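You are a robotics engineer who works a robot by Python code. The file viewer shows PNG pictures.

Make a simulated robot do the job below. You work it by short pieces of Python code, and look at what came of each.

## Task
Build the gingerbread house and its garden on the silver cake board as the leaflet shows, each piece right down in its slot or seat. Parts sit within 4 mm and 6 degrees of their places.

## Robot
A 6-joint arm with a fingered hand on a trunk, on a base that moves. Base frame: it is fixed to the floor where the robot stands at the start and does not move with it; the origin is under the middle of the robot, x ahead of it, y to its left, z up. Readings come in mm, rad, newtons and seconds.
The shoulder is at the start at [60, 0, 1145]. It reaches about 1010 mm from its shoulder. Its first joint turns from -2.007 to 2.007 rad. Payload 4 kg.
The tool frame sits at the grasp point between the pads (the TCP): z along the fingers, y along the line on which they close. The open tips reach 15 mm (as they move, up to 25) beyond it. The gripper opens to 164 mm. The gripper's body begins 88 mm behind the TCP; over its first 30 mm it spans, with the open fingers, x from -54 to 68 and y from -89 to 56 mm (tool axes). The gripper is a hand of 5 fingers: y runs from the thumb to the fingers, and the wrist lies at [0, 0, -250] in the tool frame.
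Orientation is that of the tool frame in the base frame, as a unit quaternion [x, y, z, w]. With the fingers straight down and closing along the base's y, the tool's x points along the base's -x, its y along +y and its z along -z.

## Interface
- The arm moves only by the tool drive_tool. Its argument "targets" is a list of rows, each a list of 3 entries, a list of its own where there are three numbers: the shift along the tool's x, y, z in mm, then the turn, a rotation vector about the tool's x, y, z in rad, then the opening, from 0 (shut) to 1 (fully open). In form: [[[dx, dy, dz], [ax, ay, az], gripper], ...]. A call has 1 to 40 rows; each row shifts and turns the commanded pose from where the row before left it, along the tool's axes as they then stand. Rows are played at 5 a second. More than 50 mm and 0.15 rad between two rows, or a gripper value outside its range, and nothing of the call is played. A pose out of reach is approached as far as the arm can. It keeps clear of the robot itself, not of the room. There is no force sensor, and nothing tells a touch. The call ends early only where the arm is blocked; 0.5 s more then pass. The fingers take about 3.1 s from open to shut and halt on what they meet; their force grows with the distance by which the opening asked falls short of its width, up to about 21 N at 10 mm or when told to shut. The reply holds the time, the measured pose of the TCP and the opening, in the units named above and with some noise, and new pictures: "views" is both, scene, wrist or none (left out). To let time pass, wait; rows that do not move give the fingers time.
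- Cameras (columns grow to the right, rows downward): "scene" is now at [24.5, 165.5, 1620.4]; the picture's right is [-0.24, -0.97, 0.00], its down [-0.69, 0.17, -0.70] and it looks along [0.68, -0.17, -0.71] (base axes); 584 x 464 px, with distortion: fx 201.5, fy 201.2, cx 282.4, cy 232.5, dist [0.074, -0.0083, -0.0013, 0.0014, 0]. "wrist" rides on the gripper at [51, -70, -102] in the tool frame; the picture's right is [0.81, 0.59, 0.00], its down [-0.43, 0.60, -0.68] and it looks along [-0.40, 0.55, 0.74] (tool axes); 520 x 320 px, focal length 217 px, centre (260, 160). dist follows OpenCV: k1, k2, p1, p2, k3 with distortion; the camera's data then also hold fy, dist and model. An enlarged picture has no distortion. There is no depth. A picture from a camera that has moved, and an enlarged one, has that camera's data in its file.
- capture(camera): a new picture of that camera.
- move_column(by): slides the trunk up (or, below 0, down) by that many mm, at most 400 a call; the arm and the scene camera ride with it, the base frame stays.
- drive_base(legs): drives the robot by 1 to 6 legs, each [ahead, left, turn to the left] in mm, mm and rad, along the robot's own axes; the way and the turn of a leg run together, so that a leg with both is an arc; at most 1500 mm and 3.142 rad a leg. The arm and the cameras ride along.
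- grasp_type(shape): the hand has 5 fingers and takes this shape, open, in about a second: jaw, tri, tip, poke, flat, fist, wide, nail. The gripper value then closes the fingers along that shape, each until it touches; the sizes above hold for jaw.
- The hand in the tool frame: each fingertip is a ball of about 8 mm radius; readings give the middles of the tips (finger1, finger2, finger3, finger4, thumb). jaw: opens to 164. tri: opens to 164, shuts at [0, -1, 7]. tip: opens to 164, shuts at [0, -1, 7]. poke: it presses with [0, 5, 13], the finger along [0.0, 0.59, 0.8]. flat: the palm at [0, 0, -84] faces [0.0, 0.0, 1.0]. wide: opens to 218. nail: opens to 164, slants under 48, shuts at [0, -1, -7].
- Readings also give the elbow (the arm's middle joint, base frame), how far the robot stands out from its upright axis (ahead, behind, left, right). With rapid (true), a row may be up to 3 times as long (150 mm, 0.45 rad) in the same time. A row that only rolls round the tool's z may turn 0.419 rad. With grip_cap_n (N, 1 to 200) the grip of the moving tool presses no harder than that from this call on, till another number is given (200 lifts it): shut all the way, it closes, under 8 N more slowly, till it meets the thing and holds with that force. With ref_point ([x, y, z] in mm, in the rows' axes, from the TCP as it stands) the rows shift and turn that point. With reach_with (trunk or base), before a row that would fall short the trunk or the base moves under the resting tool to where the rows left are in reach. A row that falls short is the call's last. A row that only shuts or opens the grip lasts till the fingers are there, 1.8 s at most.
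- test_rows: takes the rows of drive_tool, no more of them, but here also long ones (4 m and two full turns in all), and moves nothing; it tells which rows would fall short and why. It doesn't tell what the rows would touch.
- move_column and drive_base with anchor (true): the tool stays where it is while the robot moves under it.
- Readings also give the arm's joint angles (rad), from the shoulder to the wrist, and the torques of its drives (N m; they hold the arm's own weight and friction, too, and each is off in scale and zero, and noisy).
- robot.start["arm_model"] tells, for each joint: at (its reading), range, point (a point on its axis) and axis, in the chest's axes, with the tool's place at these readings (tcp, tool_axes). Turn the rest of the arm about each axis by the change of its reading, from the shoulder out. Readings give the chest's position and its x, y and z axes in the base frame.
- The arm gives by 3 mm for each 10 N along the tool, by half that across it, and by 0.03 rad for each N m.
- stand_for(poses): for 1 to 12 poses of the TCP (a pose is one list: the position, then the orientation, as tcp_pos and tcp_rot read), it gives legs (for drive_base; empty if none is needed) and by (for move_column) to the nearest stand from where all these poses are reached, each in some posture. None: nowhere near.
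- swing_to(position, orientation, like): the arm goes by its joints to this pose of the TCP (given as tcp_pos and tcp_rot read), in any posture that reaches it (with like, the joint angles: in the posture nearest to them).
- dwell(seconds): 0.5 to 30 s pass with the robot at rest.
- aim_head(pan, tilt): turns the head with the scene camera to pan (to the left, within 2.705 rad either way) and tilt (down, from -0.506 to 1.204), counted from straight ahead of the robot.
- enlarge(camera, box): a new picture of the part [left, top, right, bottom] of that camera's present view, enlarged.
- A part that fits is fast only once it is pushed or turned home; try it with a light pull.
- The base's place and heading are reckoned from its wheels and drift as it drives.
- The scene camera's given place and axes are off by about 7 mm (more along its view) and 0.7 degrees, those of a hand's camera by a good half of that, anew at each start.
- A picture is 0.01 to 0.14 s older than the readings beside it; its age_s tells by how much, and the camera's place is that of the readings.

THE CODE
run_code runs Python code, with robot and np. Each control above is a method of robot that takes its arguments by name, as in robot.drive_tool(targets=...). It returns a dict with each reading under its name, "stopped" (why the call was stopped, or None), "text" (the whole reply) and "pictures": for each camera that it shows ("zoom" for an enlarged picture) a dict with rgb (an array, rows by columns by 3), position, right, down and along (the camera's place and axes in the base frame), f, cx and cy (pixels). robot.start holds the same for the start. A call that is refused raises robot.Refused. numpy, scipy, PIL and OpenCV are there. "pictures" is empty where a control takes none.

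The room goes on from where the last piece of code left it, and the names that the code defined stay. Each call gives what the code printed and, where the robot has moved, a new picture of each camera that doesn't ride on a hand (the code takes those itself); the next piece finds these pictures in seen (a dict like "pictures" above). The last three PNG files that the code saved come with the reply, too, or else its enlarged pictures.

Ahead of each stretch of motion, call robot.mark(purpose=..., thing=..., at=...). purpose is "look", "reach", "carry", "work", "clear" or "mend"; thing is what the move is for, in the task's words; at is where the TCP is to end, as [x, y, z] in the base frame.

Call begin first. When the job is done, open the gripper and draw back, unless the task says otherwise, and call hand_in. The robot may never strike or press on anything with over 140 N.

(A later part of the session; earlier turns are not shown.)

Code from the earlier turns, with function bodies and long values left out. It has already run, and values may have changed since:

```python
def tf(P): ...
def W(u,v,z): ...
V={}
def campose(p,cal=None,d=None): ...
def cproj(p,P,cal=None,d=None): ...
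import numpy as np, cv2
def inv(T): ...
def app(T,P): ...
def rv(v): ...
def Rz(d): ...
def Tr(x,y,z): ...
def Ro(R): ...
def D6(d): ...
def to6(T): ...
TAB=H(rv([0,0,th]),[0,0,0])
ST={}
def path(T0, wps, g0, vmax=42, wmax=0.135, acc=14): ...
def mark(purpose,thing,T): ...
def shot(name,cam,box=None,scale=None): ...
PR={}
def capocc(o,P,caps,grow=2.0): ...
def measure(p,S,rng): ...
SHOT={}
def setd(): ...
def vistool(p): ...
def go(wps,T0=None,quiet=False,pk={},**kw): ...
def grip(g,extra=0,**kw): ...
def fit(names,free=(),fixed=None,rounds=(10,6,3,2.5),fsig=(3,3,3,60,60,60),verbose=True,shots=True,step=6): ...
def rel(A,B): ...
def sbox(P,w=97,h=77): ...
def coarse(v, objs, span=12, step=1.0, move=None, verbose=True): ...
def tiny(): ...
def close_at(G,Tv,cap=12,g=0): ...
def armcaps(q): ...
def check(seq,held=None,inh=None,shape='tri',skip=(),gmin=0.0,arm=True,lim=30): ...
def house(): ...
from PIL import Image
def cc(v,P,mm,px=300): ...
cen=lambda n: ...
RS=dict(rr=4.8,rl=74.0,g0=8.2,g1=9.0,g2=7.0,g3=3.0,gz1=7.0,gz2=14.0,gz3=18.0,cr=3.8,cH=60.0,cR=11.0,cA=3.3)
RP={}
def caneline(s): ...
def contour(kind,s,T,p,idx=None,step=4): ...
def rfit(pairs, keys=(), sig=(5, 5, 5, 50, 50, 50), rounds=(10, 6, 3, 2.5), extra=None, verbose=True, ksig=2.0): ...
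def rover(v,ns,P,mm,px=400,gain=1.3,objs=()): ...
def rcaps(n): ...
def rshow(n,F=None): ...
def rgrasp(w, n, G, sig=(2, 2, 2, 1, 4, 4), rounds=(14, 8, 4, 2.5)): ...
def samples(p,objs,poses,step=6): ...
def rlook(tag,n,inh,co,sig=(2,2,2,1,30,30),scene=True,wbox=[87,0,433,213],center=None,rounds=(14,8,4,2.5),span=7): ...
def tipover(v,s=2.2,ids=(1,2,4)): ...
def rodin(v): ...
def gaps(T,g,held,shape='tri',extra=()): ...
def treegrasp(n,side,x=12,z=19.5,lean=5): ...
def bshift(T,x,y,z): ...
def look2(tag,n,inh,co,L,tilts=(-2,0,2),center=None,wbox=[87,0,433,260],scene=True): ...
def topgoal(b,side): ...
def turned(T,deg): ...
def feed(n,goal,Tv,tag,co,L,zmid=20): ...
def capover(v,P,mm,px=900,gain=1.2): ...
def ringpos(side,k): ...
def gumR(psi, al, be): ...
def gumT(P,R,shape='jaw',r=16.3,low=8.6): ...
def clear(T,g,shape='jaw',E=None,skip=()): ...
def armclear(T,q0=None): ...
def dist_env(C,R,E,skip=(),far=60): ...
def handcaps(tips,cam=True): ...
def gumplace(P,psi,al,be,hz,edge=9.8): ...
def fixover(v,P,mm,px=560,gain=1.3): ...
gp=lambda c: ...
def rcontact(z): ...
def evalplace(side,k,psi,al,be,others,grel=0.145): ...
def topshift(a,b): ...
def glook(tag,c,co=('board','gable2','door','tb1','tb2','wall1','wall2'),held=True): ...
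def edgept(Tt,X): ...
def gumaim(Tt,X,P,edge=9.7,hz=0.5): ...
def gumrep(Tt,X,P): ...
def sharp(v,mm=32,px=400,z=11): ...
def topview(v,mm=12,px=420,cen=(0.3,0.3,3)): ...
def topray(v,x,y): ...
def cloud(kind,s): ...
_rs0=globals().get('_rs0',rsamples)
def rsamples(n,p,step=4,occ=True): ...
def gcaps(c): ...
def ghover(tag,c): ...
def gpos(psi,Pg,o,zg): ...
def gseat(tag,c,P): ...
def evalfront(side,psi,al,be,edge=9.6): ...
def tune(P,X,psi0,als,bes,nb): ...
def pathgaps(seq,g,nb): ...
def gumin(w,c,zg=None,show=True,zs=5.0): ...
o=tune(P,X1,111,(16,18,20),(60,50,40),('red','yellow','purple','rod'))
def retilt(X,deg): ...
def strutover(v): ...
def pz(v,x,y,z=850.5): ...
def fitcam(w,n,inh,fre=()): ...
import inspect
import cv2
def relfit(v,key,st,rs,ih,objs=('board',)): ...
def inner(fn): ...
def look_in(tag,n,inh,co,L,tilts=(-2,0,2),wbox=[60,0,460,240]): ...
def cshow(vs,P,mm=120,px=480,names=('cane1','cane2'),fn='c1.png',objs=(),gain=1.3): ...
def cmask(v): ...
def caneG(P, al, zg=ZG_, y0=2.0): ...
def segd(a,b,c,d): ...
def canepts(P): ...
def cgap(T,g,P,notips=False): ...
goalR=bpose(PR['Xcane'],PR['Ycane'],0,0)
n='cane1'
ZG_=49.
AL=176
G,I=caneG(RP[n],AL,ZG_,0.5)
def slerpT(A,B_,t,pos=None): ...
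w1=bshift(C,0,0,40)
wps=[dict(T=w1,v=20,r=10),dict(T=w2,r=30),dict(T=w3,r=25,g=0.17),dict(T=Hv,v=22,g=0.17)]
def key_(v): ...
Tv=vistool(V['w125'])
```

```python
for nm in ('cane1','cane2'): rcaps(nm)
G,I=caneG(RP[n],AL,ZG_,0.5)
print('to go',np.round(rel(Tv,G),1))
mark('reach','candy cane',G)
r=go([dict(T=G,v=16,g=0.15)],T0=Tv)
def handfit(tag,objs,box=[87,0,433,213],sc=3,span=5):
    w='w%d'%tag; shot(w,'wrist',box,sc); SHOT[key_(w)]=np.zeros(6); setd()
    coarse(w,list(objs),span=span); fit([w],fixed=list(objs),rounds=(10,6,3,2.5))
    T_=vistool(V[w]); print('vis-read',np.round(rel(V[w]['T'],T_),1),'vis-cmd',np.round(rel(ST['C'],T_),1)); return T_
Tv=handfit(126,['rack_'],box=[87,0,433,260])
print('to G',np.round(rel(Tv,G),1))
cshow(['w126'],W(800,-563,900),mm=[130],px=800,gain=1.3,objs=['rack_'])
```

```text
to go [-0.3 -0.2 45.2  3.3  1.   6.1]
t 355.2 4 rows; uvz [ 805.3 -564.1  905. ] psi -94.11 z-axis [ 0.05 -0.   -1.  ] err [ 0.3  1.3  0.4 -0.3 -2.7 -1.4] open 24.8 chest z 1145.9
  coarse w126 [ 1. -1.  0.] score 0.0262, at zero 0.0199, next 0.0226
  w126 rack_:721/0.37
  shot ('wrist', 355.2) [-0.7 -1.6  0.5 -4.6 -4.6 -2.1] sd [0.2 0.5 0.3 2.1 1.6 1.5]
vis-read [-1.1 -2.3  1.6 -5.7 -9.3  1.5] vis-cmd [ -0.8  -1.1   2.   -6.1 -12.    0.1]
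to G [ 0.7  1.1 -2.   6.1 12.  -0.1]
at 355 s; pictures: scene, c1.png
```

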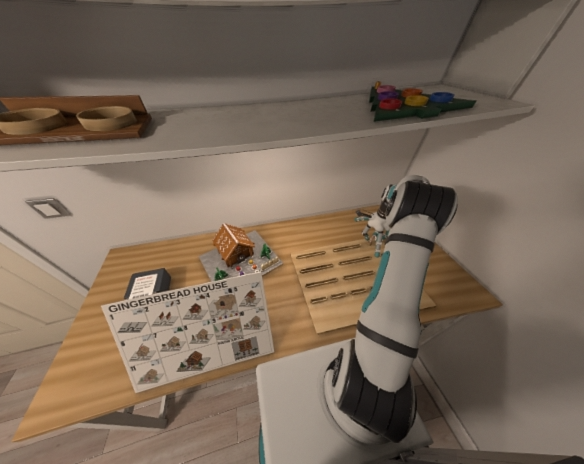

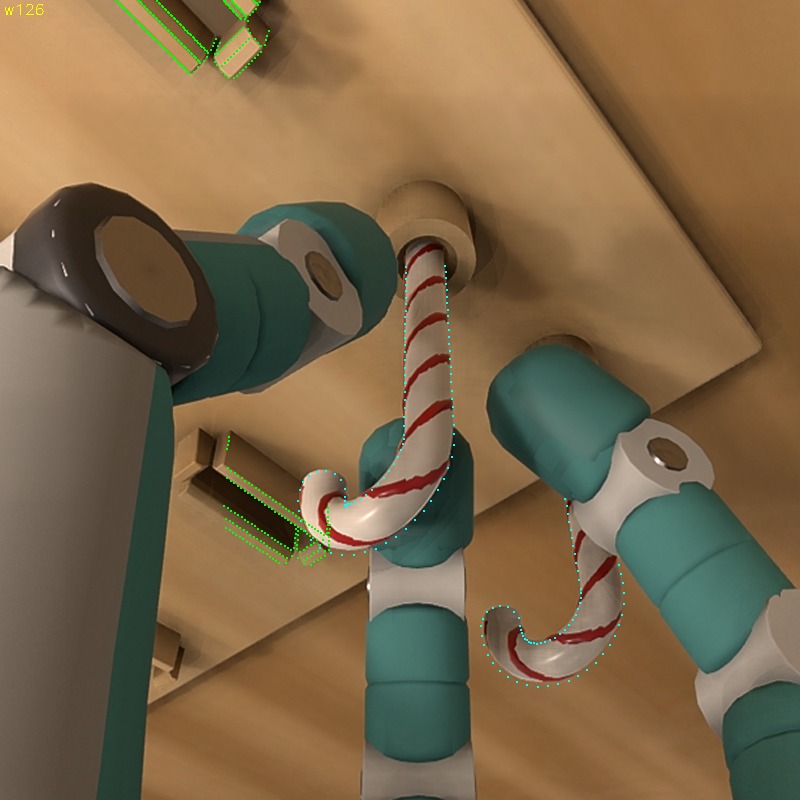

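```python
def cane_in(w,n,sig=(2,2,2,3,3,6),rounds=(12,7,4,2.5),mask=True,I0=None):
    # fits the cane in one wrist view; returns its pose in the tool frame
    T_=vistool(V[w]); P0=RP[n].copy()
    if I0 is not None: RP[n]=T_@I0
    vv=cmask(w) if mask else w; setd()
    rfit({n:[vv]},sig=sig,rounds=rounds)
    I_=inv(T_)@RP[n]; Pf=RP[n].copy(); RP[n]=P0
    return I_,Pf
def crep(I_):
    z=I_[:3,2]; t=(6.5-I_[2,3])/z[2]; p=I_[:3,3]+t*z
    print('stem at ball level x,y',np.round(p[:2],2),'height',round(t,2),'axis mrad',np.round(z[:2]*1000,0),'hook angle',round(np.degrees(np.arctan2(I_[1,0],I_[0,0]))%360,1))
Ia,Pf=cane_in('w126',n); crep(Ia); tiny()
```

```text
cane1/w126m:99/0.43
  moved cane1 [ 0.6  0.7 -1.4 -1.3 -1.2  2.1] sd [0.4 0.5 0.5 2.6 2.5 5.4]
stem at ball level x,y [0.34 2.32] height 48.35 axis mrad [-11.   7.] hook angle 175.9
at 355 s; pictures: a.png
```

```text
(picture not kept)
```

```python
Gc=Tv@Tr(0.3,1.5,0)
close_at(Gc,Tv,cap=8)
Tv=handfit(127,['rack_'],box=[87,0,433,260])
print(np.round(np.array(V['w127']['tips']),1).tolist())
Ia,Pf=cane_in('w127',n,sig=(2,2,2,40,40,80)); crep(Ia)
P_keep=RP[n].copy(); RP[n]=Pf
cshow(['w127'],W(800,-563,900),mm=[110],px=800,gain=1.3,objs=['rack_'])
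```

```text
t 357.1 open 5.8 tips [[6.1, 8.5, 5.9], [-6.5, 8.7, 6.1], [0.7, -10.1, 5.8]] 
  coarse w127 [0. 1. 0.] score 0.0242, at zero 0.0239, next 0.0209
  w127 rack_:784/0.38
  shot ('wrist', 357.1) [-0.3 -0.4  0.4  0.2 -1.5 -0.3] sd [0.2 0.2 0.2 1.2 1.3 0.9]
vis-read [-2.3 -1.8  0.2 -2.5 -4.2  1.4] vis-cmd [ 0.5  0.1 -0.3  1.2  5.  -0.1]
[[103.5, -33.4, -3.1], [6.1, 8.5, 5.9], [-6.5, 8.7, 6.1], [-101.6, -33.1, -1.3], [0.7, -10.1, 5.8]]
 cane1/w127m:71/0.51
  moved cane1 [  0.1  -0.2   0.6   5.2 -14.5  99.7] sd [ 0.8  0.9  0.6  9.4 10.4 10.4]
stem at ball level x,y [ 0.51 -0.59] height 46.65 axis mrad [ 7. -2.] hook angle 170.3
at 357 s; pictures: scene, c1.png
```

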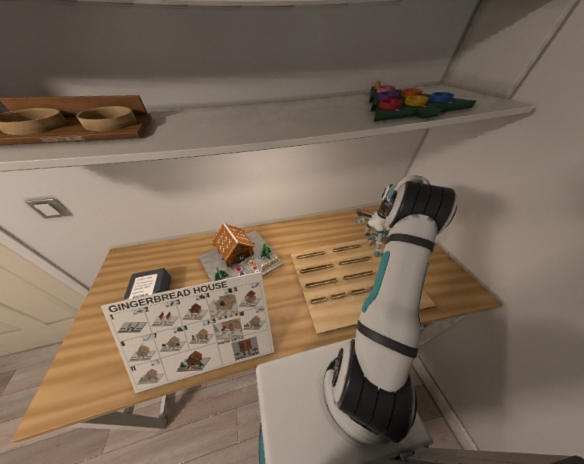

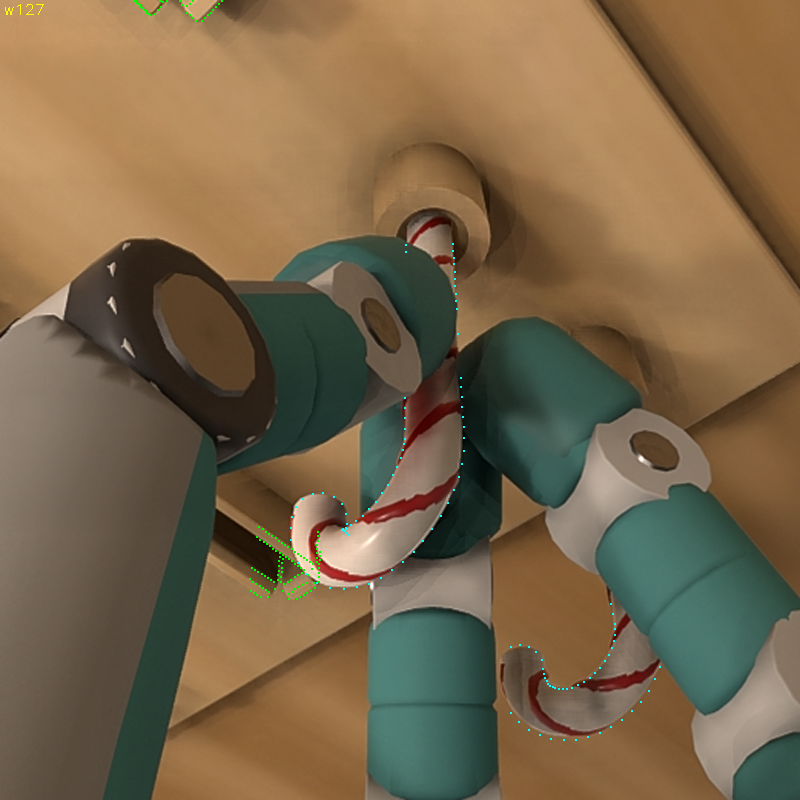

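```python
goal=goalR
mark('carry','candy cane',goal@inv(Ia))
r=go([dict(T=ST['C']@Tr(0,0,-27),v=9)])
Tv=handfit(128,['rack_'],box=[87,0,433,260])
shot('s128','scene',sbox(W(800,-570,910)),6); setd()
print(np.round(np.array(V['w128']['tips']),1).tolist())
RP[n]=Tv@Ia
cshow(['w128','s128'],W(800,-563,915),mm=[110,140],px=700,gain=1.3,objs=['rack_'])
```

```text
t 358.4 4 rows; uvz [ 802.6 -565.5  933. ] psi -94.23 z-axis [ 0.05 -0.01 -1.  ] err [-0.5  2.6 -2.7  1.7  9.   0.4] open 4.4 chest z 1145.9
  coarse w128 [ 0. -2. -1.] score 0.0250, at zero 0.0228, next 0.0217
  w128 rack_:683/0.33
  shot ('wrist', 358.4) [-0.2 -0.6 -0.8  2.5 -3.4 -0.2] sd [0.2 0.3 0.2 1.1 1.3 0.9]
vis-read [-0.8 -2.3  1.4  1.5 -1.1  1. ] vis-cmd [-1.3  0.3 -1.3  3.2  7.9  1.4]
[[91.8, -29.2, 4.4], [6.1, 8.5, 5.9], [-6.5, 8.7, 6.1], [-96.2, -31.9, 1.8], [0.2, -8.3, 5.8]]
at 358 s; pictures: scene, c1.png
```

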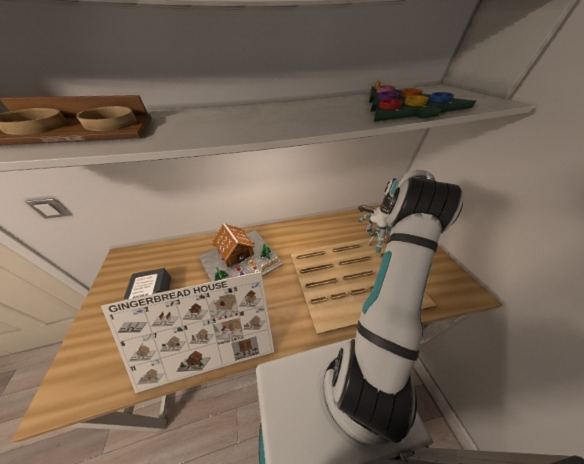

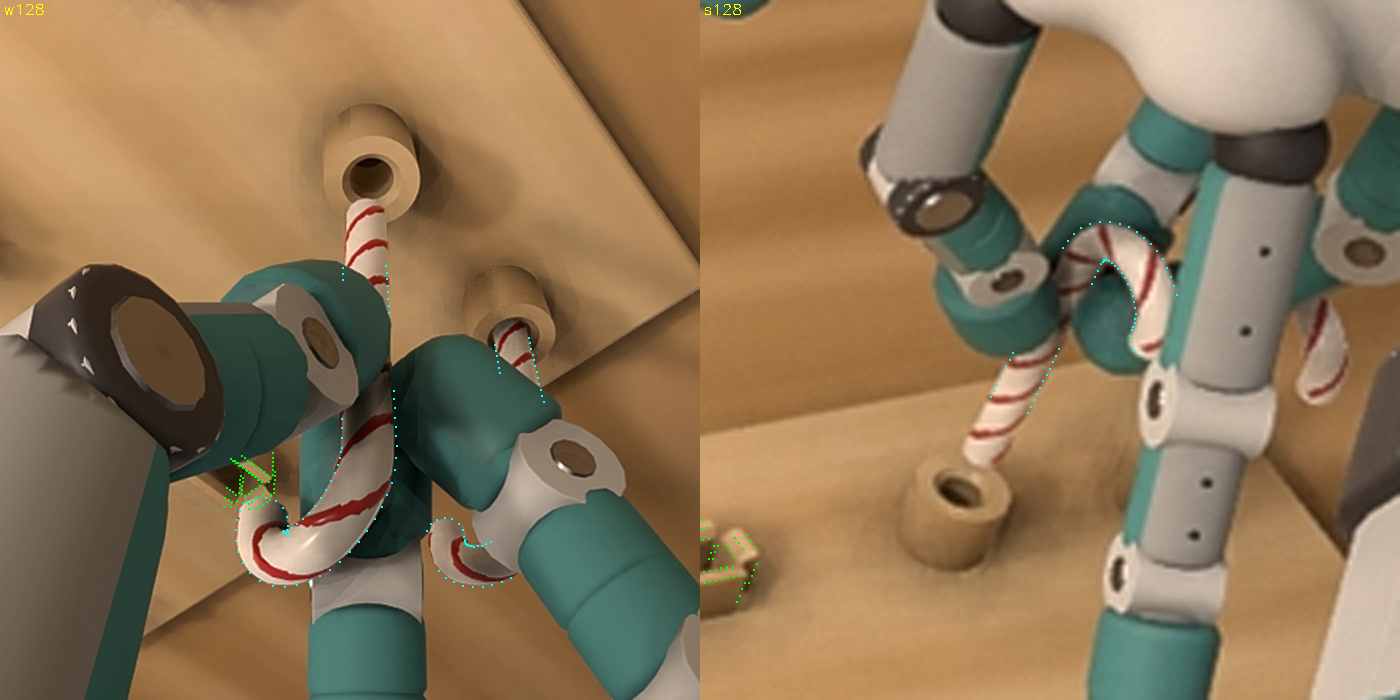

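```python
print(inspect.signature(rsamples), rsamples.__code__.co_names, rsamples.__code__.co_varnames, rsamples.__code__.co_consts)
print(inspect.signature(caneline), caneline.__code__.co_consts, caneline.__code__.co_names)
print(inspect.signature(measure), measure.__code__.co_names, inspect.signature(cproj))
o=rsamples(V['w128'],n) if len(inspect.signature(rsamples).parameters)>=2 else None
print([np.shape(x) for x in o]); print([np.round(x[:3],2) for x in o])
print(np.round(caneline(RS),1)[:5] if True else '')
tiny()
```

```text
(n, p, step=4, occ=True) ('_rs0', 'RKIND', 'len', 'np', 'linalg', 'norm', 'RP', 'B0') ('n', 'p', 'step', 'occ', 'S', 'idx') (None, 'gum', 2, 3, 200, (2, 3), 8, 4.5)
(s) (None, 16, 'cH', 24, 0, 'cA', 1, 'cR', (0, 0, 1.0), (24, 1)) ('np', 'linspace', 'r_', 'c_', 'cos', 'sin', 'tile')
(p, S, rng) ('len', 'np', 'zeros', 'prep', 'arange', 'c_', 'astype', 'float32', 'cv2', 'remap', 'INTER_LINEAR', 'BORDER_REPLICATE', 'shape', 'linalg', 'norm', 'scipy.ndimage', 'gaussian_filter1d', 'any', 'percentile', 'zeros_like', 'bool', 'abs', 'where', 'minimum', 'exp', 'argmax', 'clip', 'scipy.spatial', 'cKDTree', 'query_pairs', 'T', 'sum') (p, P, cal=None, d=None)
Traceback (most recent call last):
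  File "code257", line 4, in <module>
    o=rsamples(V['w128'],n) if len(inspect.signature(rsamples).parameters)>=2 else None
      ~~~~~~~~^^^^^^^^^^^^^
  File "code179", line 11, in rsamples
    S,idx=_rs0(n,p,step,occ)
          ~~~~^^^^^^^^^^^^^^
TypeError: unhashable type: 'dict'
at 358 s; pictures: none, as the robot has not moved
```

```python
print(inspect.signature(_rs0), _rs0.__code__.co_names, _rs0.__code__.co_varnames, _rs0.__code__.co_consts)
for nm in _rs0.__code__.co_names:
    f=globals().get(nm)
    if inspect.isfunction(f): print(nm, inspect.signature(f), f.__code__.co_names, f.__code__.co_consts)
S_o,idx=rsamples(n,V['w128']); print(np.shape(S_o),np.shape(idx)); print(np.round(np.array(S_o)[:3],2), idx[:5])
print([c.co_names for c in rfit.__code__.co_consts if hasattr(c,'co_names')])
cl=caneline(RS); print([np.shape(x) for x in cl] if isinstance(cl,tuple) else cl.shape)
tiny()
```

```text
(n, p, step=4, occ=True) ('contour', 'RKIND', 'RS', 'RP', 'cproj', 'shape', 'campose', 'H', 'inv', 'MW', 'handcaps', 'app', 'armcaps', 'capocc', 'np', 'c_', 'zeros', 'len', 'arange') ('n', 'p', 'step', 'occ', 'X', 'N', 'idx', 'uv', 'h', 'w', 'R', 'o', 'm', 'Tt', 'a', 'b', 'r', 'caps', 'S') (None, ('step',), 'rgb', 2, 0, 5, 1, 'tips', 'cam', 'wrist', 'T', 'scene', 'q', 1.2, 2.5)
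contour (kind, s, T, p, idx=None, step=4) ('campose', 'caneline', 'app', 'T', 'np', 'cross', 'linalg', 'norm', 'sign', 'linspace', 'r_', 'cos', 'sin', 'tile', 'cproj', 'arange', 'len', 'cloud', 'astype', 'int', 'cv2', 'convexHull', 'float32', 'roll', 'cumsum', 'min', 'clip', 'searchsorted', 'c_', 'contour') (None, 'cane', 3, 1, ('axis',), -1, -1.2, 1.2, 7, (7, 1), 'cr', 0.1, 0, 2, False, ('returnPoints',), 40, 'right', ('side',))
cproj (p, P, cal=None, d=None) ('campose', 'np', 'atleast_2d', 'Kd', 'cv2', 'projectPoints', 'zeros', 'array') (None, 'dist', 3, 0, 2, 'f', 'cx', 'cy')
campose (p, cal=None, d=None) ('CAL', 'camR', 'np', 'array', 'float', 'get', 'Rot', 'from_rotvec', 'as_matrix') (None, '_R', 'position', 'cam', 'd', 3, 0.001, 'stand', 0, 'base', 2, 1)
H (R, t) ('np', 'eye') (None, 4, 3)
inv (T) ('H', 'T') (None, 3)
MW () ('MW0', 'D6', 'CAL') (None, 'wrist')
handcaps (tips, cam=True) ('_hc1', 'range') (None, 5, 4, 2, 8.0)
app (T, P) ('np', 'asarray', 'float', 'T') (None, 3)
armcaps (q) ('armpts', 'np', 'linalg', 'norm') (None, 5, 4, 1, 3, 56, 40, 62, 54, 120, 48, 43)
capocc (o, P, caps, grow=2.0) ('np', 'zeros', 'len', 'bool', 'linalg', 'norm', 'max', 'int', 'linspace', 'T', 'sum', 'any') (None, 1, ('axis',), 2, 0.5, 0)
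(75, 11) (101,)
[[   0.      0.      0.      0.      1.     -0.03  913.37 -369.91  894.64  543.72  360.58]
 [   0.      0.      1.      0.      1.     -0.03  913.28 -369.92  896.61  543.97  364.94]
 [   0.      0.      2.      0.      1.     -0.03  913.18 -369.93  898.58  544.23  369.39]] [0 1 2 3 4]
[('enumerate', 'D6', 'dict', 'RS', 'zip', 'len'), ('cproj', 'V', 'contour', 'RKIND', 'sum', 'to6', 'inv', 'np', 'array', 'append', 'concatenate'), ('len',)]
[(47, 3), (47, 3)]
at 358 s; pictures: a.png
```

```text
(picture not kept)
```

```python
from scipy.optimize import least_squares
from scipy.ndimage import gaussian_filter1d, map_coordinates
RS['cz0']=0.0
def camo(p):
    r=campose(p); return r[1] if np.shape(r[1])==(3,) else r[0]
def ccont(P,p,S=None,zmin=0.):
    S=S or RS; o=app(inv(P),camo(p)[None])[0]; r=S['cr']
    z=np.linspace(max(S['cz0']+0.7,zmin),S['cH'],44); a=np.linspace(0.06,S['cA']-0.05,28)
    C_=np.r_[np.c_[0*z,0*z,z],np.c_[S['cR']*(1-np.cos(a)),0*a,S['cH']+S['cR']*np.sin(a)]]
    t=np.r_[np.tile([0,0,1.],(len(z),1)),np.c_[np.sin(a),0*a,np.cos(a)]]
    d=C_-o; dp=d-t*(d*t).sum(1)[:,None]; L=np.linalg.norm(dp,axis=1)[:,None]; e=dp/L; nn=np.cross(t,e)
    k=r/L; X=[];N=[]
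    for sg in (1,-1):
        m=sg*nn*np.sqrt(1-k*k)-e*k; X.append(C_+r*m); N.append(m)
    if zmin<=0:   # lower rim, near half
        h=np.array([o[0],o[1],0]); h/=np.linalg.norm(h); w=np.cross([0,0,1.],h); b=np.linspace(-1.15,1.15,11)[:,None]
        m=h*np.cos(b)+w*np.sin(b); Xr=np.array([0,0,S['cz0']])+r*m; tg=-h*np.sin(b)+w*np.cos(b)
        q=np.cross(tg,Xr-o); q/=np.linalg.norm(q,axis=1)[:,None]; q*=np.sign((q*m).sum(1))[:,None]
        X.append(Xr); N.append(q)
    X=np.concatenate(X); N=np.concatenate(N)
    return app(P,X), N@P[:3,:3].T
def occl(p,X,P):
    o=camo(p); m=np.zeros(len(X),bool)
    if 'tips' in p:
        Tt=vistool(p) if p['cam']=='wrist' else p.get('Tvis',p['T'])
        caps=[(app(Tt,a[None])[0],app(Tt,b[None])[0],r) for a,b,r in handcaps(p['tips'],cam=(p['cam']!='wrist'))]
        if p['cam']=='scene': caps+=[c[:3] for c in armcaps(p['q'])]
        m|=capocc(o,X,caps,grow=0.8 if p['cam']=='wrist' else 2.5)
    return m
def cmeas(v,P,rng,S,zmin,mode):
    p=V[v]; X,N=ccont(P,p,S,zmin); uv=cproj(p,X); n2=cproj(p,X+0.2*N)-uv; n2/=np.linalg.norm(n2,axis=1)[:,None]
    h,w=p['rgb'].shape[:2]; ok=(uv[:,0]>4)&(uv[:,0]<w-4)&(uv[:,1]>4)&(uv[:,1]<h-4)&~occl(p,X,P)
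    # drop outline points that fall inside the cane's own picture
    Q=canepts(P); o=camo(p); d=X-o; d/=np.linalg.norm(d,axis=1)[:,None]
    dist=np.linalg.norm(np.cross((Q-o)[None],d[:,None]),axis=2).min(1); inner_=dist<S['cr']-0.45
    if zmin<=0: inner_[-11:]=False
    ok&=~inner_
    s=np.arange(-rng-2,rng+2.01,0.5); xy=uv[:,None]+n2[:,None]*s[None,:,None]
    if mode=='mask':
        if v+'m' not in V: cmask(v)
        f=map_coordinates(V[v+'m']['rgb'][...,0].astype(float),[xy[...,1],xy[...,0]],order=1,mode='nearest'); g=-gaussian_filter1d(f,1.6,axis=1,order=1); thr=4
    else:
        g=np.sqrt(sum(gaussian_filter1d(map_coordinates(p['rgb'][...,c].astype(float),[xy[...,1],xy[...,0]],order=1,mode='nearest'),1.6,axis=1,order=1)**2 for c in range(3))); thr=1.5
    gw=g*np.exp(-0.5*(s/(rng*0.9))**2); gw[:,:4]=0; gw[:,-4:]=0; i=gw.argmax(1).clip(1,len(s)-2); ar=np.arange(len(i))
    a,b,c=g[ar,i-1],g[ar,i],g[ar,i+1]; ok&=(b>thr)&(b>=a)&(b>=c)
    off=s[i]+0.5*np.clip(0.5*(a-c)/np.minimum(a-2*b+c,-1e-6),-1,1)
    return ok,uv+n2*off[:,None],n2
def cfit(views,P0,sig=(1,1,2,30,30,80),zc=47.,keys=(),zmin=0.,rounds=(8,5,3,2.5),mode='mask',shift={},prior=None):
    Pc=P0@Tr(0,0,zc); x=np.zeros(6+len(keys)+2*len(shift)); sv=list(shift)
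    def get(x):
        S=dict(RS); S.update({k:RS[k]+x[6+j] for j,k in enumerate(keys)}); return Pc@D6(x[:6])@Tr(0,0,-zc),S
    for rng in rounds:
        P,S=get(x); M_={v:cmeas(v,P,rng*(1 if V[v]['cam']=='wrist' else 0.7),S,zmin,mode) for v in views}
        def res(x,split=False):
            P,S=get(x); out=[]
            for v in views:
                ok,tg,n2=M_[v]; uv=cproj(V[v],ccont(P,V[v],S,zmin)[0])
                if v in sv: j=6+len(keys)+2*sv.index(v); uv=uv+x[j:j+2]
                out.append(((uv-tg)*n2).sum(1)[ok])
            if split: return out
            e=np.concatenate(out); e=np.sign(e)*np.sqrt(np.log1p((e/0.6)**2))*0.6/0.7
            pr=[x[:6]/np.array(sig,float),x[6:6+len(keys)]/3.]+[x[6+len(keys)+2*j:8+len(keys)+2*j]/shift[v] for j,v in enumerate(sv)]
            if prior: pr.append(prior(P))
            return np.concatenate([e]+pr)
        sol=least_squares(res,x,x_scale=np.r_[1,1,1,20,20,20,np.ones(len(x)-6)],diff_step=None); x=sol.x
    sd=np.sqrt(np.diag(np.linalg.pinv(sol.jac.T@sol.jac))); P,S=get(x)
    print(' ',' '.join('%s:%d/%.2f'%(v,len(e),np.median(abs(e)) if len(e) else 0) for v,e in zip(views,res(x,True))),'moved',np.round(x,1),'sd',np.round(sd,1))
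    return P,S
def cdraw(views,Ps,mm=110,px=650,gain=1.3,zmin=0.,ctr=None,fn='c1.png',objs=()):
    ims=[]
    for i,v in enumerate(views):
        p=V[v]; c=ctr if ctr is not None else app(Ps[0],np.array([[5,0,35.]]))[0]; m_=mm[i] if isinstance(mm,list) else mm
        uv=cproj(p,c[None])[0]; half=m_/2*p['f']/np.linalg.norm(c-camo(p)); s=px/(2*half)
        A=np.array([[s,0,-(uv[0]-half)*s],[0,s,-(uv[1]-half)*s]])
        im=cv2.warpAffine(np.clip(p['rgb']*gain,0,255).astype(np.uint8),A,(px,px),flags=cv2.INTER_CUBIC)
        for P in Ps:
            X,N=ccont(P,p,RS,zmin); q=cproj(p,X)@A[:,:2].T+A[:,2]; oc=occl(p,X,P)
            for (x_,y_),o_ in zip(q,oc):
                if 0<=x_<px-1 and 0<=y_<px-1 and not o_: im[int(round(y_)):int(round(y_))+2,int(round(x_)):int(round(x_))+2]=(0,255,255)
        for ob in objs:
            q=cproj(p,ob)@A[:,:2].T+A[:,2]
            for x_,y_ in q:
                if 0<=x_<px-1 and 0<=y_<px-1: im[int(round(y_)):int(round(y_))+2,int(round(x_)):int(round(x_))+2]=(0,200,0)
        ims.append(im)
    Image.fromarray(np.concatenate(ims,1)).save(fn)
SHOT[key_('s128')]=np.zeros(6); setd(); fit(['s128'],fixed=['rack_'],rounds=(3,2.5))
V['s128']['Tvis']=Tv
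P_,S_=cfit(['w128'],Tv@Ia,keys=('cz0',)); crep(inv(Tv)@P_); print('tip',np.round(app(inv(Tv)@P_,np.array([[0,0,S_['cz0']]])),2))
P_,S_=cfit(['w128','s128'],Tv@Ia,keys=('cz0',),shift={'s128':0.7}); crep(inv(Tv)@P_); print('tip',np.round(app(inv(Tv)@P_,np.array([[0,0,S_['cz0']]])),2))
RS['cz0']=S_['cz0']
cdraw(['w128','s128'],[P_],mm=[100,120])
```

```text
s128 rack_:432/0.15
  shot ('scene', 358.4) [ 0.1 -0.3  0.3  0.1  0.2  0.6] sd [0.6 0.6 0.6 0.6 0.6 0.6]
  w128:72/0.22 moved [ 0.4  0.4 -0.6  4.6 10.6  5.8 -1.7] sd [0.3 0.3 0.3 7.3 7.6 6.8 1.2]
stem at ball level x,y [ 0.15 -0.16] height 47.2 axis mrad [-5. -5.] hook angle 170.0
tip [[ 0.37  0.07 55.38]]
  w128:74/0.37 s128:64/0.19 moved [-0.  -0.1 -0.2 -8.4 25.   6.6  0.8 -0.1  0.3] sd [0.2 0.2 0.2 2.4 2.6 5.8 0.4 0.2 0.4]
stem at ball level x,y [ 0.52 -0.68] height 46.85 axis mrad [-16.  10.] hook angle 169.9
tip [[ 1.28 -1.16 52.51]]
at 358 s; pictures: c1.png
```

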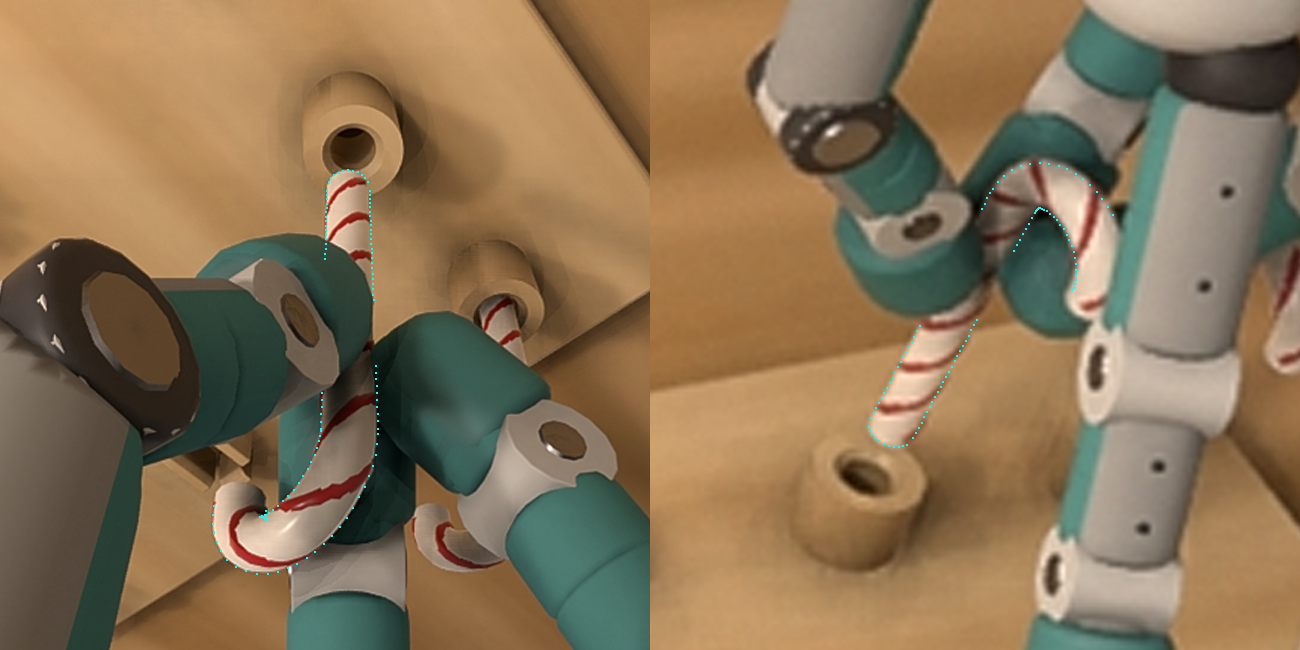

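```python
RS['cz0']=0.0
P_,S_=cfit(['w128','s128'],Tv@Ia,shift={'s128':1.0}); inh=inv(Tv)@P_; crep(inh); print('tip',np.round(inh[:3,3],2))
RP[n]=P_; rcaps(n)
Tg=goal@inv(inh); HOV=21.0
Hs=bshift(Tg,0,0,HOV)
C=ST['C']
print(np.round(tf(Hs[:3,3]),1), gaps(Tg,0.03,n)); print(gaps(Tg,0.15,n))
w1=C@Tr(0,0,-22)
w2=slerpT(C,Hs,0.12,W(785,-500,990))
w3=slerpT(C,Hs,0.92,W(755,-40,990))
w4=bshift(Hs,0,0,22)
wps=[dict(T=w1,v=22,r=15),dict(T=w2,r=30),dict(T=w3,r=30),dict(T=w4,r=12,v=25),dict(T=Hs,v=14)]
seq=path(C,wps,0); print(len(seq)); check(seq,held=n,inh=inh,shape='tri')
tiny()
```

```text
w128:76/0.40 s128:41/0.30 moved [ 0.3  0.2 -0.5 -5.3 21.6  6.  -0.2 -0.2] sd [0.2 0.2 0.2 2.3 2.6 5.7 0.3 0.4]
stem at ball level x,y [ 0.26 -0.36] height 47.12 axis mrad [-14.   7.] hook angle 169.9
tip [ 0.91 -0.68 53.62]
[762.1   7.6 933.2] f1tip/fence2 8 f3tip/fence1 16 | arm - 99 q5 -0.02 q6 0.74 q7 0.18
f1tip/fence2 8 f3tip/fence1 13 | arm - 99 q5 -0.02 q6 0.74 q7 0.18
20
hand 20 rows: f3mid/cane2 29@0, f1tip*/fence2 21@19
arm 20 rows: 
joint 20 rows: 
part 20 rows: fence1 22@16, sockR 6@19
at 358 s; pictures: a.png
```

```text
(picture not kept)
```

```python
mark('carry','candy cane',Tg)
r=go(wps)
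def circ3(c,r,z,k=60):
    a=np.linspace(0,2*np.pi,k,endpoint=False); return app(c,np.c_[r*np.cos(a),r*np.sin(a),np.full(k,z)])
def boardfit(tag,box=[60,0,460,240],objs=('board','fence1','fence2','tb1','tb2','door','gable2')):
    w='w%d'%tag; shot(w,'wrist',box,3); SHOT[key_(w)]=np.zeros(6); setd()
    def f():
        coarse(w,list(objs),span=6); fit([w],fixed=list(objs),rounds=(10,6,3,2.5))
    inner(f)
    T_=vistool(V[w]); print('vis-read',np.round(rel(V[w]['T'],T_),1),'vis-cmd',np.round(rel(ST['C'],T_),1)); return T_
Tv=boardfit(129)
print(np.round(np.array(V['w129']['tips']),1).tolist())
print('cane in goal frame',np.round(to6(inv(goal)@Tv@inh),1))
sock=lambda g:[circ3(g,PR['cro'],PR['hcane']),circ3(g,PR['cri'],PR['hcane'])]
shot('s129','scene',sbox(goal[:3,3]+[0,0,40]),6); setd(); V['s129']['Tvis']=Tv
cdraw(['w129','s129'],[Tv@inh],mm=[100,150],objs=sock(goal),gain=1.0)
```

```text
t 363.4 20 rows; uvz [762.    5.1 936.4] psi 11.81 z-axis [ 0.02 -0.01 -1.  ] err [ -2.5  -0.6  -3.2 -15.2   1.7  -4.4] open 5.3 chest z 1144.5
  coarse w129 [ 2.  0. -2.] score 0.0195, at zero 0.0149, next 0.0147
  w129 board:362/0.22 fence2:49/0.67 door:41/1.01 gable2:29/0.17
  shot ('wrist', 363.4) [ 0.5 -0.7 -0.9 -0.2 -2.  -1.5] sd [0.2 0.2 0.1 1.1 1.  0.7]
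vis-read [ 1.   0.8 -0.4  1.5 -1.2  1.6] vis-cmd [ -1.5   0.2  -3.7 -13.7   0.5  -2.8]
[[91.1, -29.9, 4.6], [6.1, 8.5, 5.9], [-6.9, 7.9, 6.3], [-95.7, -30.8, 1.4], [0.2, -8.3, 5.8]]
cane in goal frame [ 1.6  0.6 24.7 13.5 -1.9  3. ]
at 363 s; pictures: scene, c1.png
```

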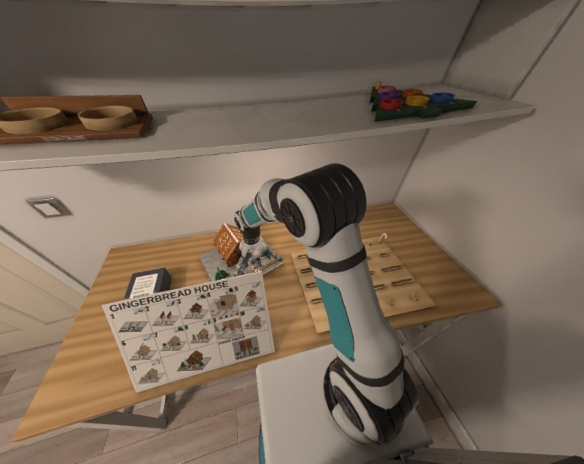

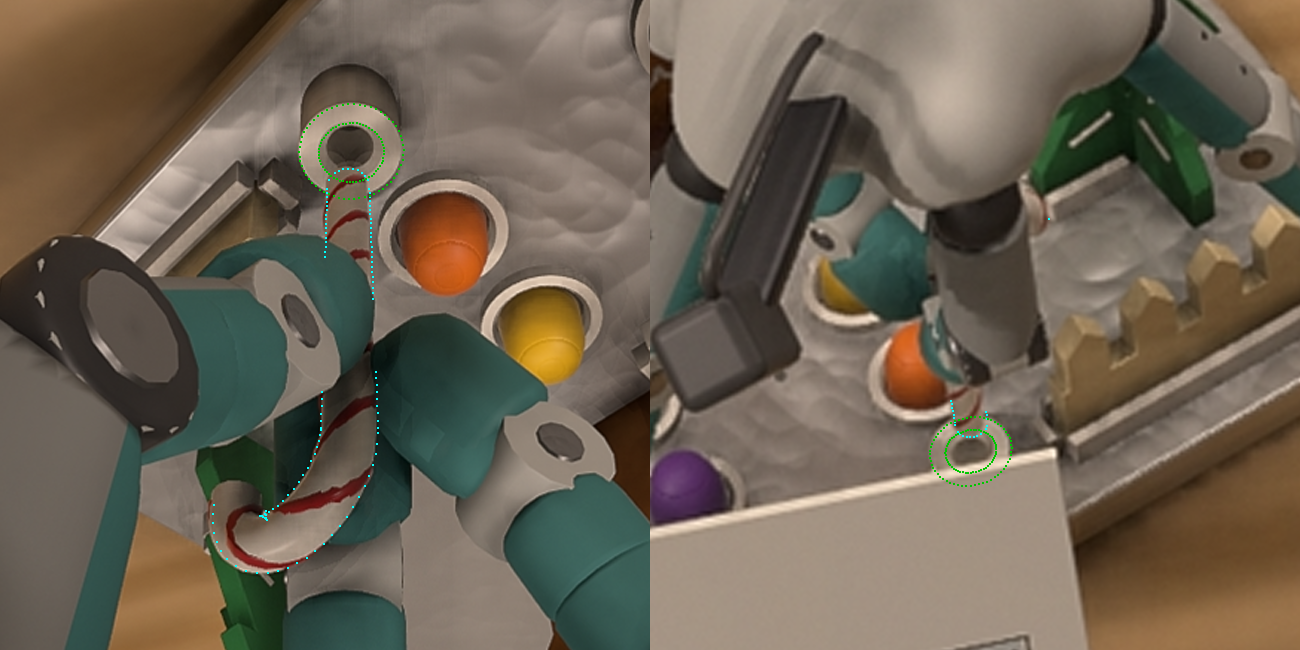

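```python
P_,S_=cfit(['w129'],Tv@inh,sig=(0.4,0.4,0.4,8,8,40),mode='rgb',rounds=(5,3,2.5)); i2=inv(Tv)@P_; crep(i2); print('tip',np.round(i2[:3,3],2))
print('cane in goal frame',np.round(to6(inv(goal)@P_),1))
P0_,_=cfit(['w128'],vistool(V['w128'])@inh,sig=(0.4,0.4,0.4,8,8,40),mode='rgb',rounds=(5,3,2.5)); crep(inv(vistool(V['w128']))@P0_)
cdraw(['w129','w129'],[P_],mm=[40,100],objs=sock(goal),gain=1.5,ctr=goal[:3,3]+[0,0,25])
```

```text
w129:90/0.37 moved [  0.2   0.    0.1 -10.5   3.6 -26.6] sd [0.2 0.2 0.2 2.3 2.7 5.3]
stem at ball level x,y [ 0.04 -0.3 ] height 46.98 axis mrad [-16.  18.] hook angle 171.5
tip [ 0.77 -1.14 53.47]
cane in goal frame [  1.6   0.1  24.8   3.1   1.9 -23.5]
  w128:80/0.37 moved [ 0.2  0.3 -0.3 -2.1  2.  -1.5] sd [0.2 0.2 0.2 2.1 2.8 5.3]
stem at ball level x,y [ 0.07 -0.06] height 47.43 axis mrad [-15.   9.] hook angle 170.0
at 363 s; pictures: c1.png
```

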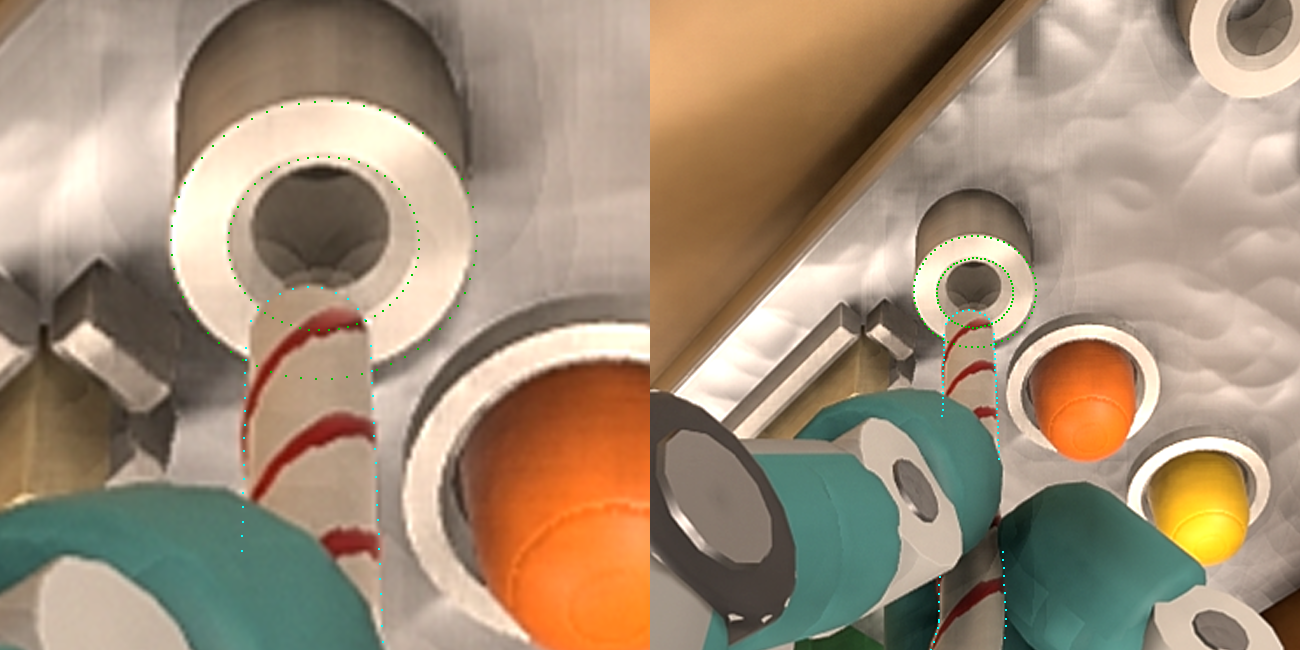

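```python
inh=i2
wps=[dict(T=goal@Tr(0,0,19)@inv(inh),v=4,r=0.5),dict(T=goal@Tr(0,0,12.5)@inv(inh),v=3.5)]
mark('carry','candy cane',goal@inv(inh))
r=go(wps,T0=Tv)
Tv=boardfit(130)
P_,S_=cfit(['w130'],Tv@inh,sig=(0.4,0.4,0.6,20,20,40),mode='rgb',rounds=(5,3,2.5),zmin=5); i2=inv(Tv)@P_; crep(i2)
print('cane in goal frame',np.round(to6(inv(goal)@P_),1))
cdraw(['w130','w130'],[P_],mm=[40,110],objs=sock(goal),gain=1.3,ctr=goal[:3,3]+[0,0,30])
```

```text
t 364.5 4 rows; uvz [760.3   6.1 925.4] psi 13.20 z-axis [ 0.02 -0.01 -1.  ] err [-1.3 -2.  -0.9 -1.3  3.9 -2.3] open 5.3 chest z 1144.5
  coarse w130 [ 0.  0. -1.] score 0.0205, at zero 0.0165, next 0.0142
  w130 board:363/0.23 fence2:43/0.53 door:38/0.90 gable2:20/0.09
  shot ('wrist', 364.5) [-0.1  1.  -1.9  0.1 -2.8  0. ] sd [0.2 0.2 0.1 1.1 1.  0.7]
vis-read [ 0.3  0.2 -0.9  0.8 -3.1  2.2] vis-cmd [-1.1 -1.7 -1.8 -0.5  0.8 -0.1]
  w130:81/0.32 moved [ -0.    0.2  -0.1 -12.2   8.5  13.8] sd [0.2 0.2 0.2 7.3 7.2 5.4]
stem at ball level x,y [ 0.09 -0.15] height 47.12 axis mrad [-22.  31.] hook angle 170.7
cane in goal frame [  0.3  -2.3  14.2 -11.6   9.2  14. ]
at 365 s; pictures: scene, c1.png
```

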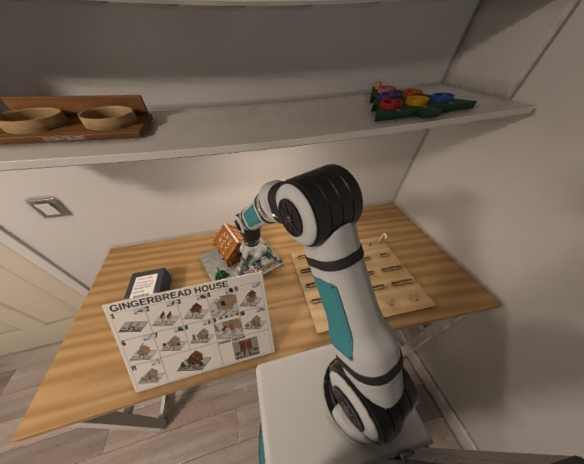

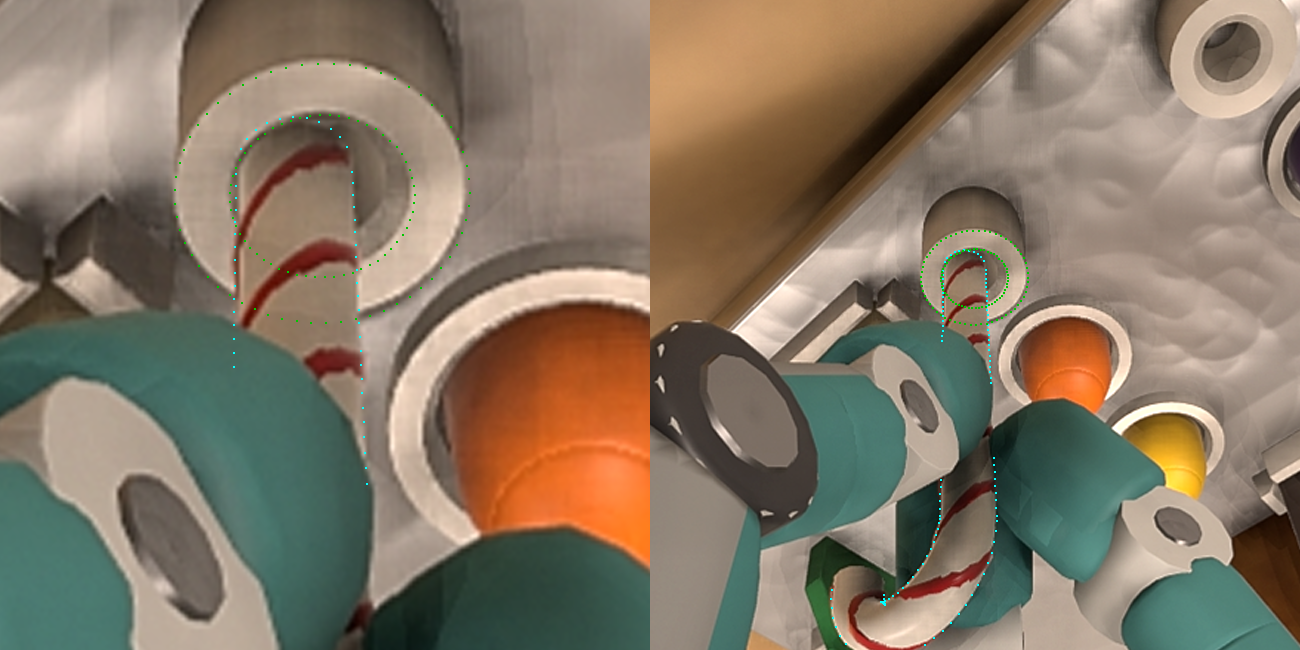

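```python
inh=inv(Tv)@goal@Tr(0.25,-2.1,14.3)@Ro((inv(goal)@Tv@inh)[:3,:3])
wps=[dict(T=goal@Tr(0,0.1,14.0)@inv(inh),v=1.6,r=0.3),dict(T=goal@Tr(0,0.1,9)@inv(inh),v=2.5),dict(T=goal@Tr(0.1,0.1,1.5)@inv(inh),v=4)]
mark('carry','candy cane',goal@inv(inh))
r=go(wps,T0=Tv)
Tv=boardfit(131)
P_,S_=cfit(['w131'],Tv@inh,sig=(0.4,0.4,0.8,20,20,40),mode='rgb',rounds=(6,3,2.5),zmin=17); i2=inv(Tv)@P_; crep(i2)
print('cane in goal frame',np.round(to6(inv(goal)@P_),1))
cdraw(['w131','w131'],[P_],mm=[45,110],objs=sock(goal),gain=1.3,zmin=15,ctr=goal[:3,3]+[0,0,32])
```

```text
t 366.0 6 rows; uvz [761.2   7.8 911.1] psi 13.20 z-axis [ 0.02 -0.01 -1.  ] err [ 0.7 -1.2  2.4  0.3  2.8 -2.3] open 3.2 chest z 1144.5
  coarse w131 [-1.  0. -2.] score 0.0206, at zero 0.0099, next 0.0141
  w131 board:351/0.21 fence2:33/0.43 door:24/1.07 gable2:17/0.05
  shot ('wrist', 366.0) [ 0.2  2.1 -0.3  0.7 -1.9 -1. ] sd [0.2 0.2 0.1 1.  1.  0.7]
vis-read [-0.4  1.  -1.9 -0.3 -1.4  2. ] vis-cmd [ 0.3 -0.2  0.5  0.   1.5 -0.3]
  w131:73/0.37 moved [  0.1   0.1  -0.6 -21.5  -2.7  27.6] sd [0.2 0.3 0.2 7.8 7.5 5.7]
stem at ball level x,y [ 0.4 -0.5] height 47.58 axis mrad [-9. 39.] hook angle 169.9
cane in goal frame [ -0.1  -1.    0.4 -21.3  -1.2  28. ]
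at 366 s; pictures: scene, c1.png
```

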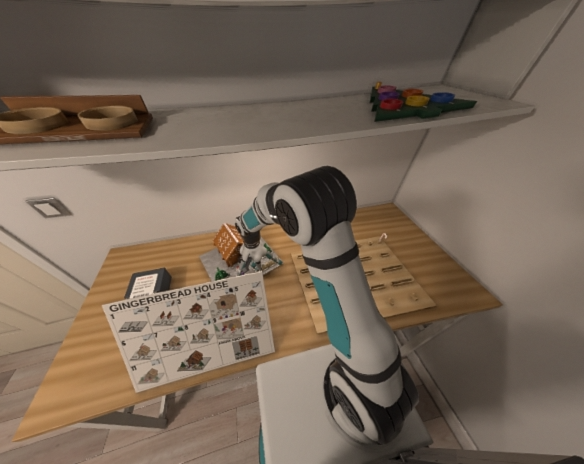

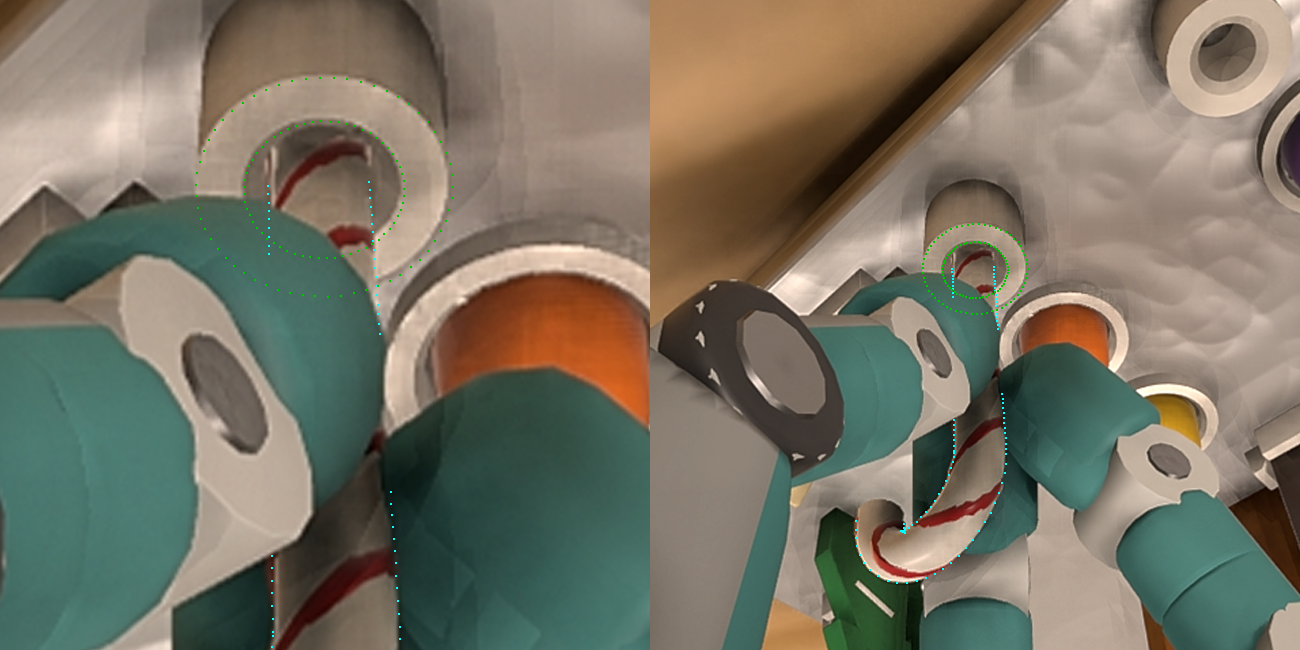

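```python
inh=i2
Tn_=goal@Tr(0.2,-0.4,-1.0)@Ro(rv(np.array([-0.012,0,0]))[:3,:3] if np.shape(rv(np.array([0.,0,0])))==(4,4) else rv(np.array([-0.012,0,0])))@inv(inh)
print(np.round(rel(Tv,Tn_),1), gaps(Tn_,0.03,n))
mark('carry','candy cane',Tn_)
r=go([dict(T=Tn_,v=2)],T0=Tv)
mark('clear','candy cane',bshift(Tn_,0,0,45)); grip(0.15)
Tv=boardfit(132)
shot('s132','scene',sbox(goal[:3,3]+[0,0,40]),6); setd(); V['s132']['Tvis']=Tv
def seatprior(g): return lambda P: np.r_[(inv(g)@P)[:3,3]/np.array([0.5,0.5,1.5]), app(inv(g)@P,np.array([[0,0,13.5]]))[0,:2]/0.5]
P_,S_=cfit(['w132'],goal,sig=(3,3,2,60,60,100),mode='rgb',rounds=(14,8,4,2.5),zmin=17,prior=seatprior(goal))
print('cane in goal frame',np.round(to6(inv(goal)@P_),1)); crep(inv(Tv)@P_)
cdraw(['w132','s132'],[P_],mm=[100,150],objs=sock(goal),gain=1.2,zmin=15,ctr=goal[:3,3]+[0,0,42])
```

```text
[-0.3  0.1  1.4 -8.7  1.9 28.1] f1tip/fence2 7 f3tip/fence1 15 | arm - 99 q5 -0.02 q6 0.71 q7 0.17
t 367.1 5 rows; uvz [762.3   6.1 911.7] psi 11.56 z-axis [ 0.03 -0.01 -1.  ] err [-1.2 -0.4 -0.1  0.3 -0.  -1.3] open 3.2 chest z 1144.6
t 368.8 open 24.8 tips [[12.3, 16.4, 5.6], [-12.5, 16.4, 7.3], [0.0, -20.4, 6.2]] 
  coarse w132 [ 0.  0. -1.] score 0.0198, at zero 0.0187, next 0.0122
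  w132 board:383/0.28 fence1:56/0.78 fence2:93/0.50 door:47/0.91 gable2:41/0.26
  shot ('wrist', 368.8) [ 0.1  0.6 -0.2  1.6 -0.5 -1.2] sd [0.1 0.1 0.1 0.7 0.6 0.5]
vis-read [-0.1 -0.5 -0.2  1.3  0.7  0.1] vis-cmd [-0.7 -0.1  0.5  1.5  0.7 -1.2]
  w132:101/0.29 moved [  1.3  -0.1  -0.7 -10.6  19.2   8. ] sd [0.2 0.2 0.2 4.9 5.7 5.7]
cane in goal frame [  0.4  -0.6  -0.7 -10.6  19.2   8. ]
stem at ball level x,y [-0.02 -0.53] height 46.83 axis mrad [-28.  39.] hook angle 169.5
at 369 s; pictures: scene, c1.png
```

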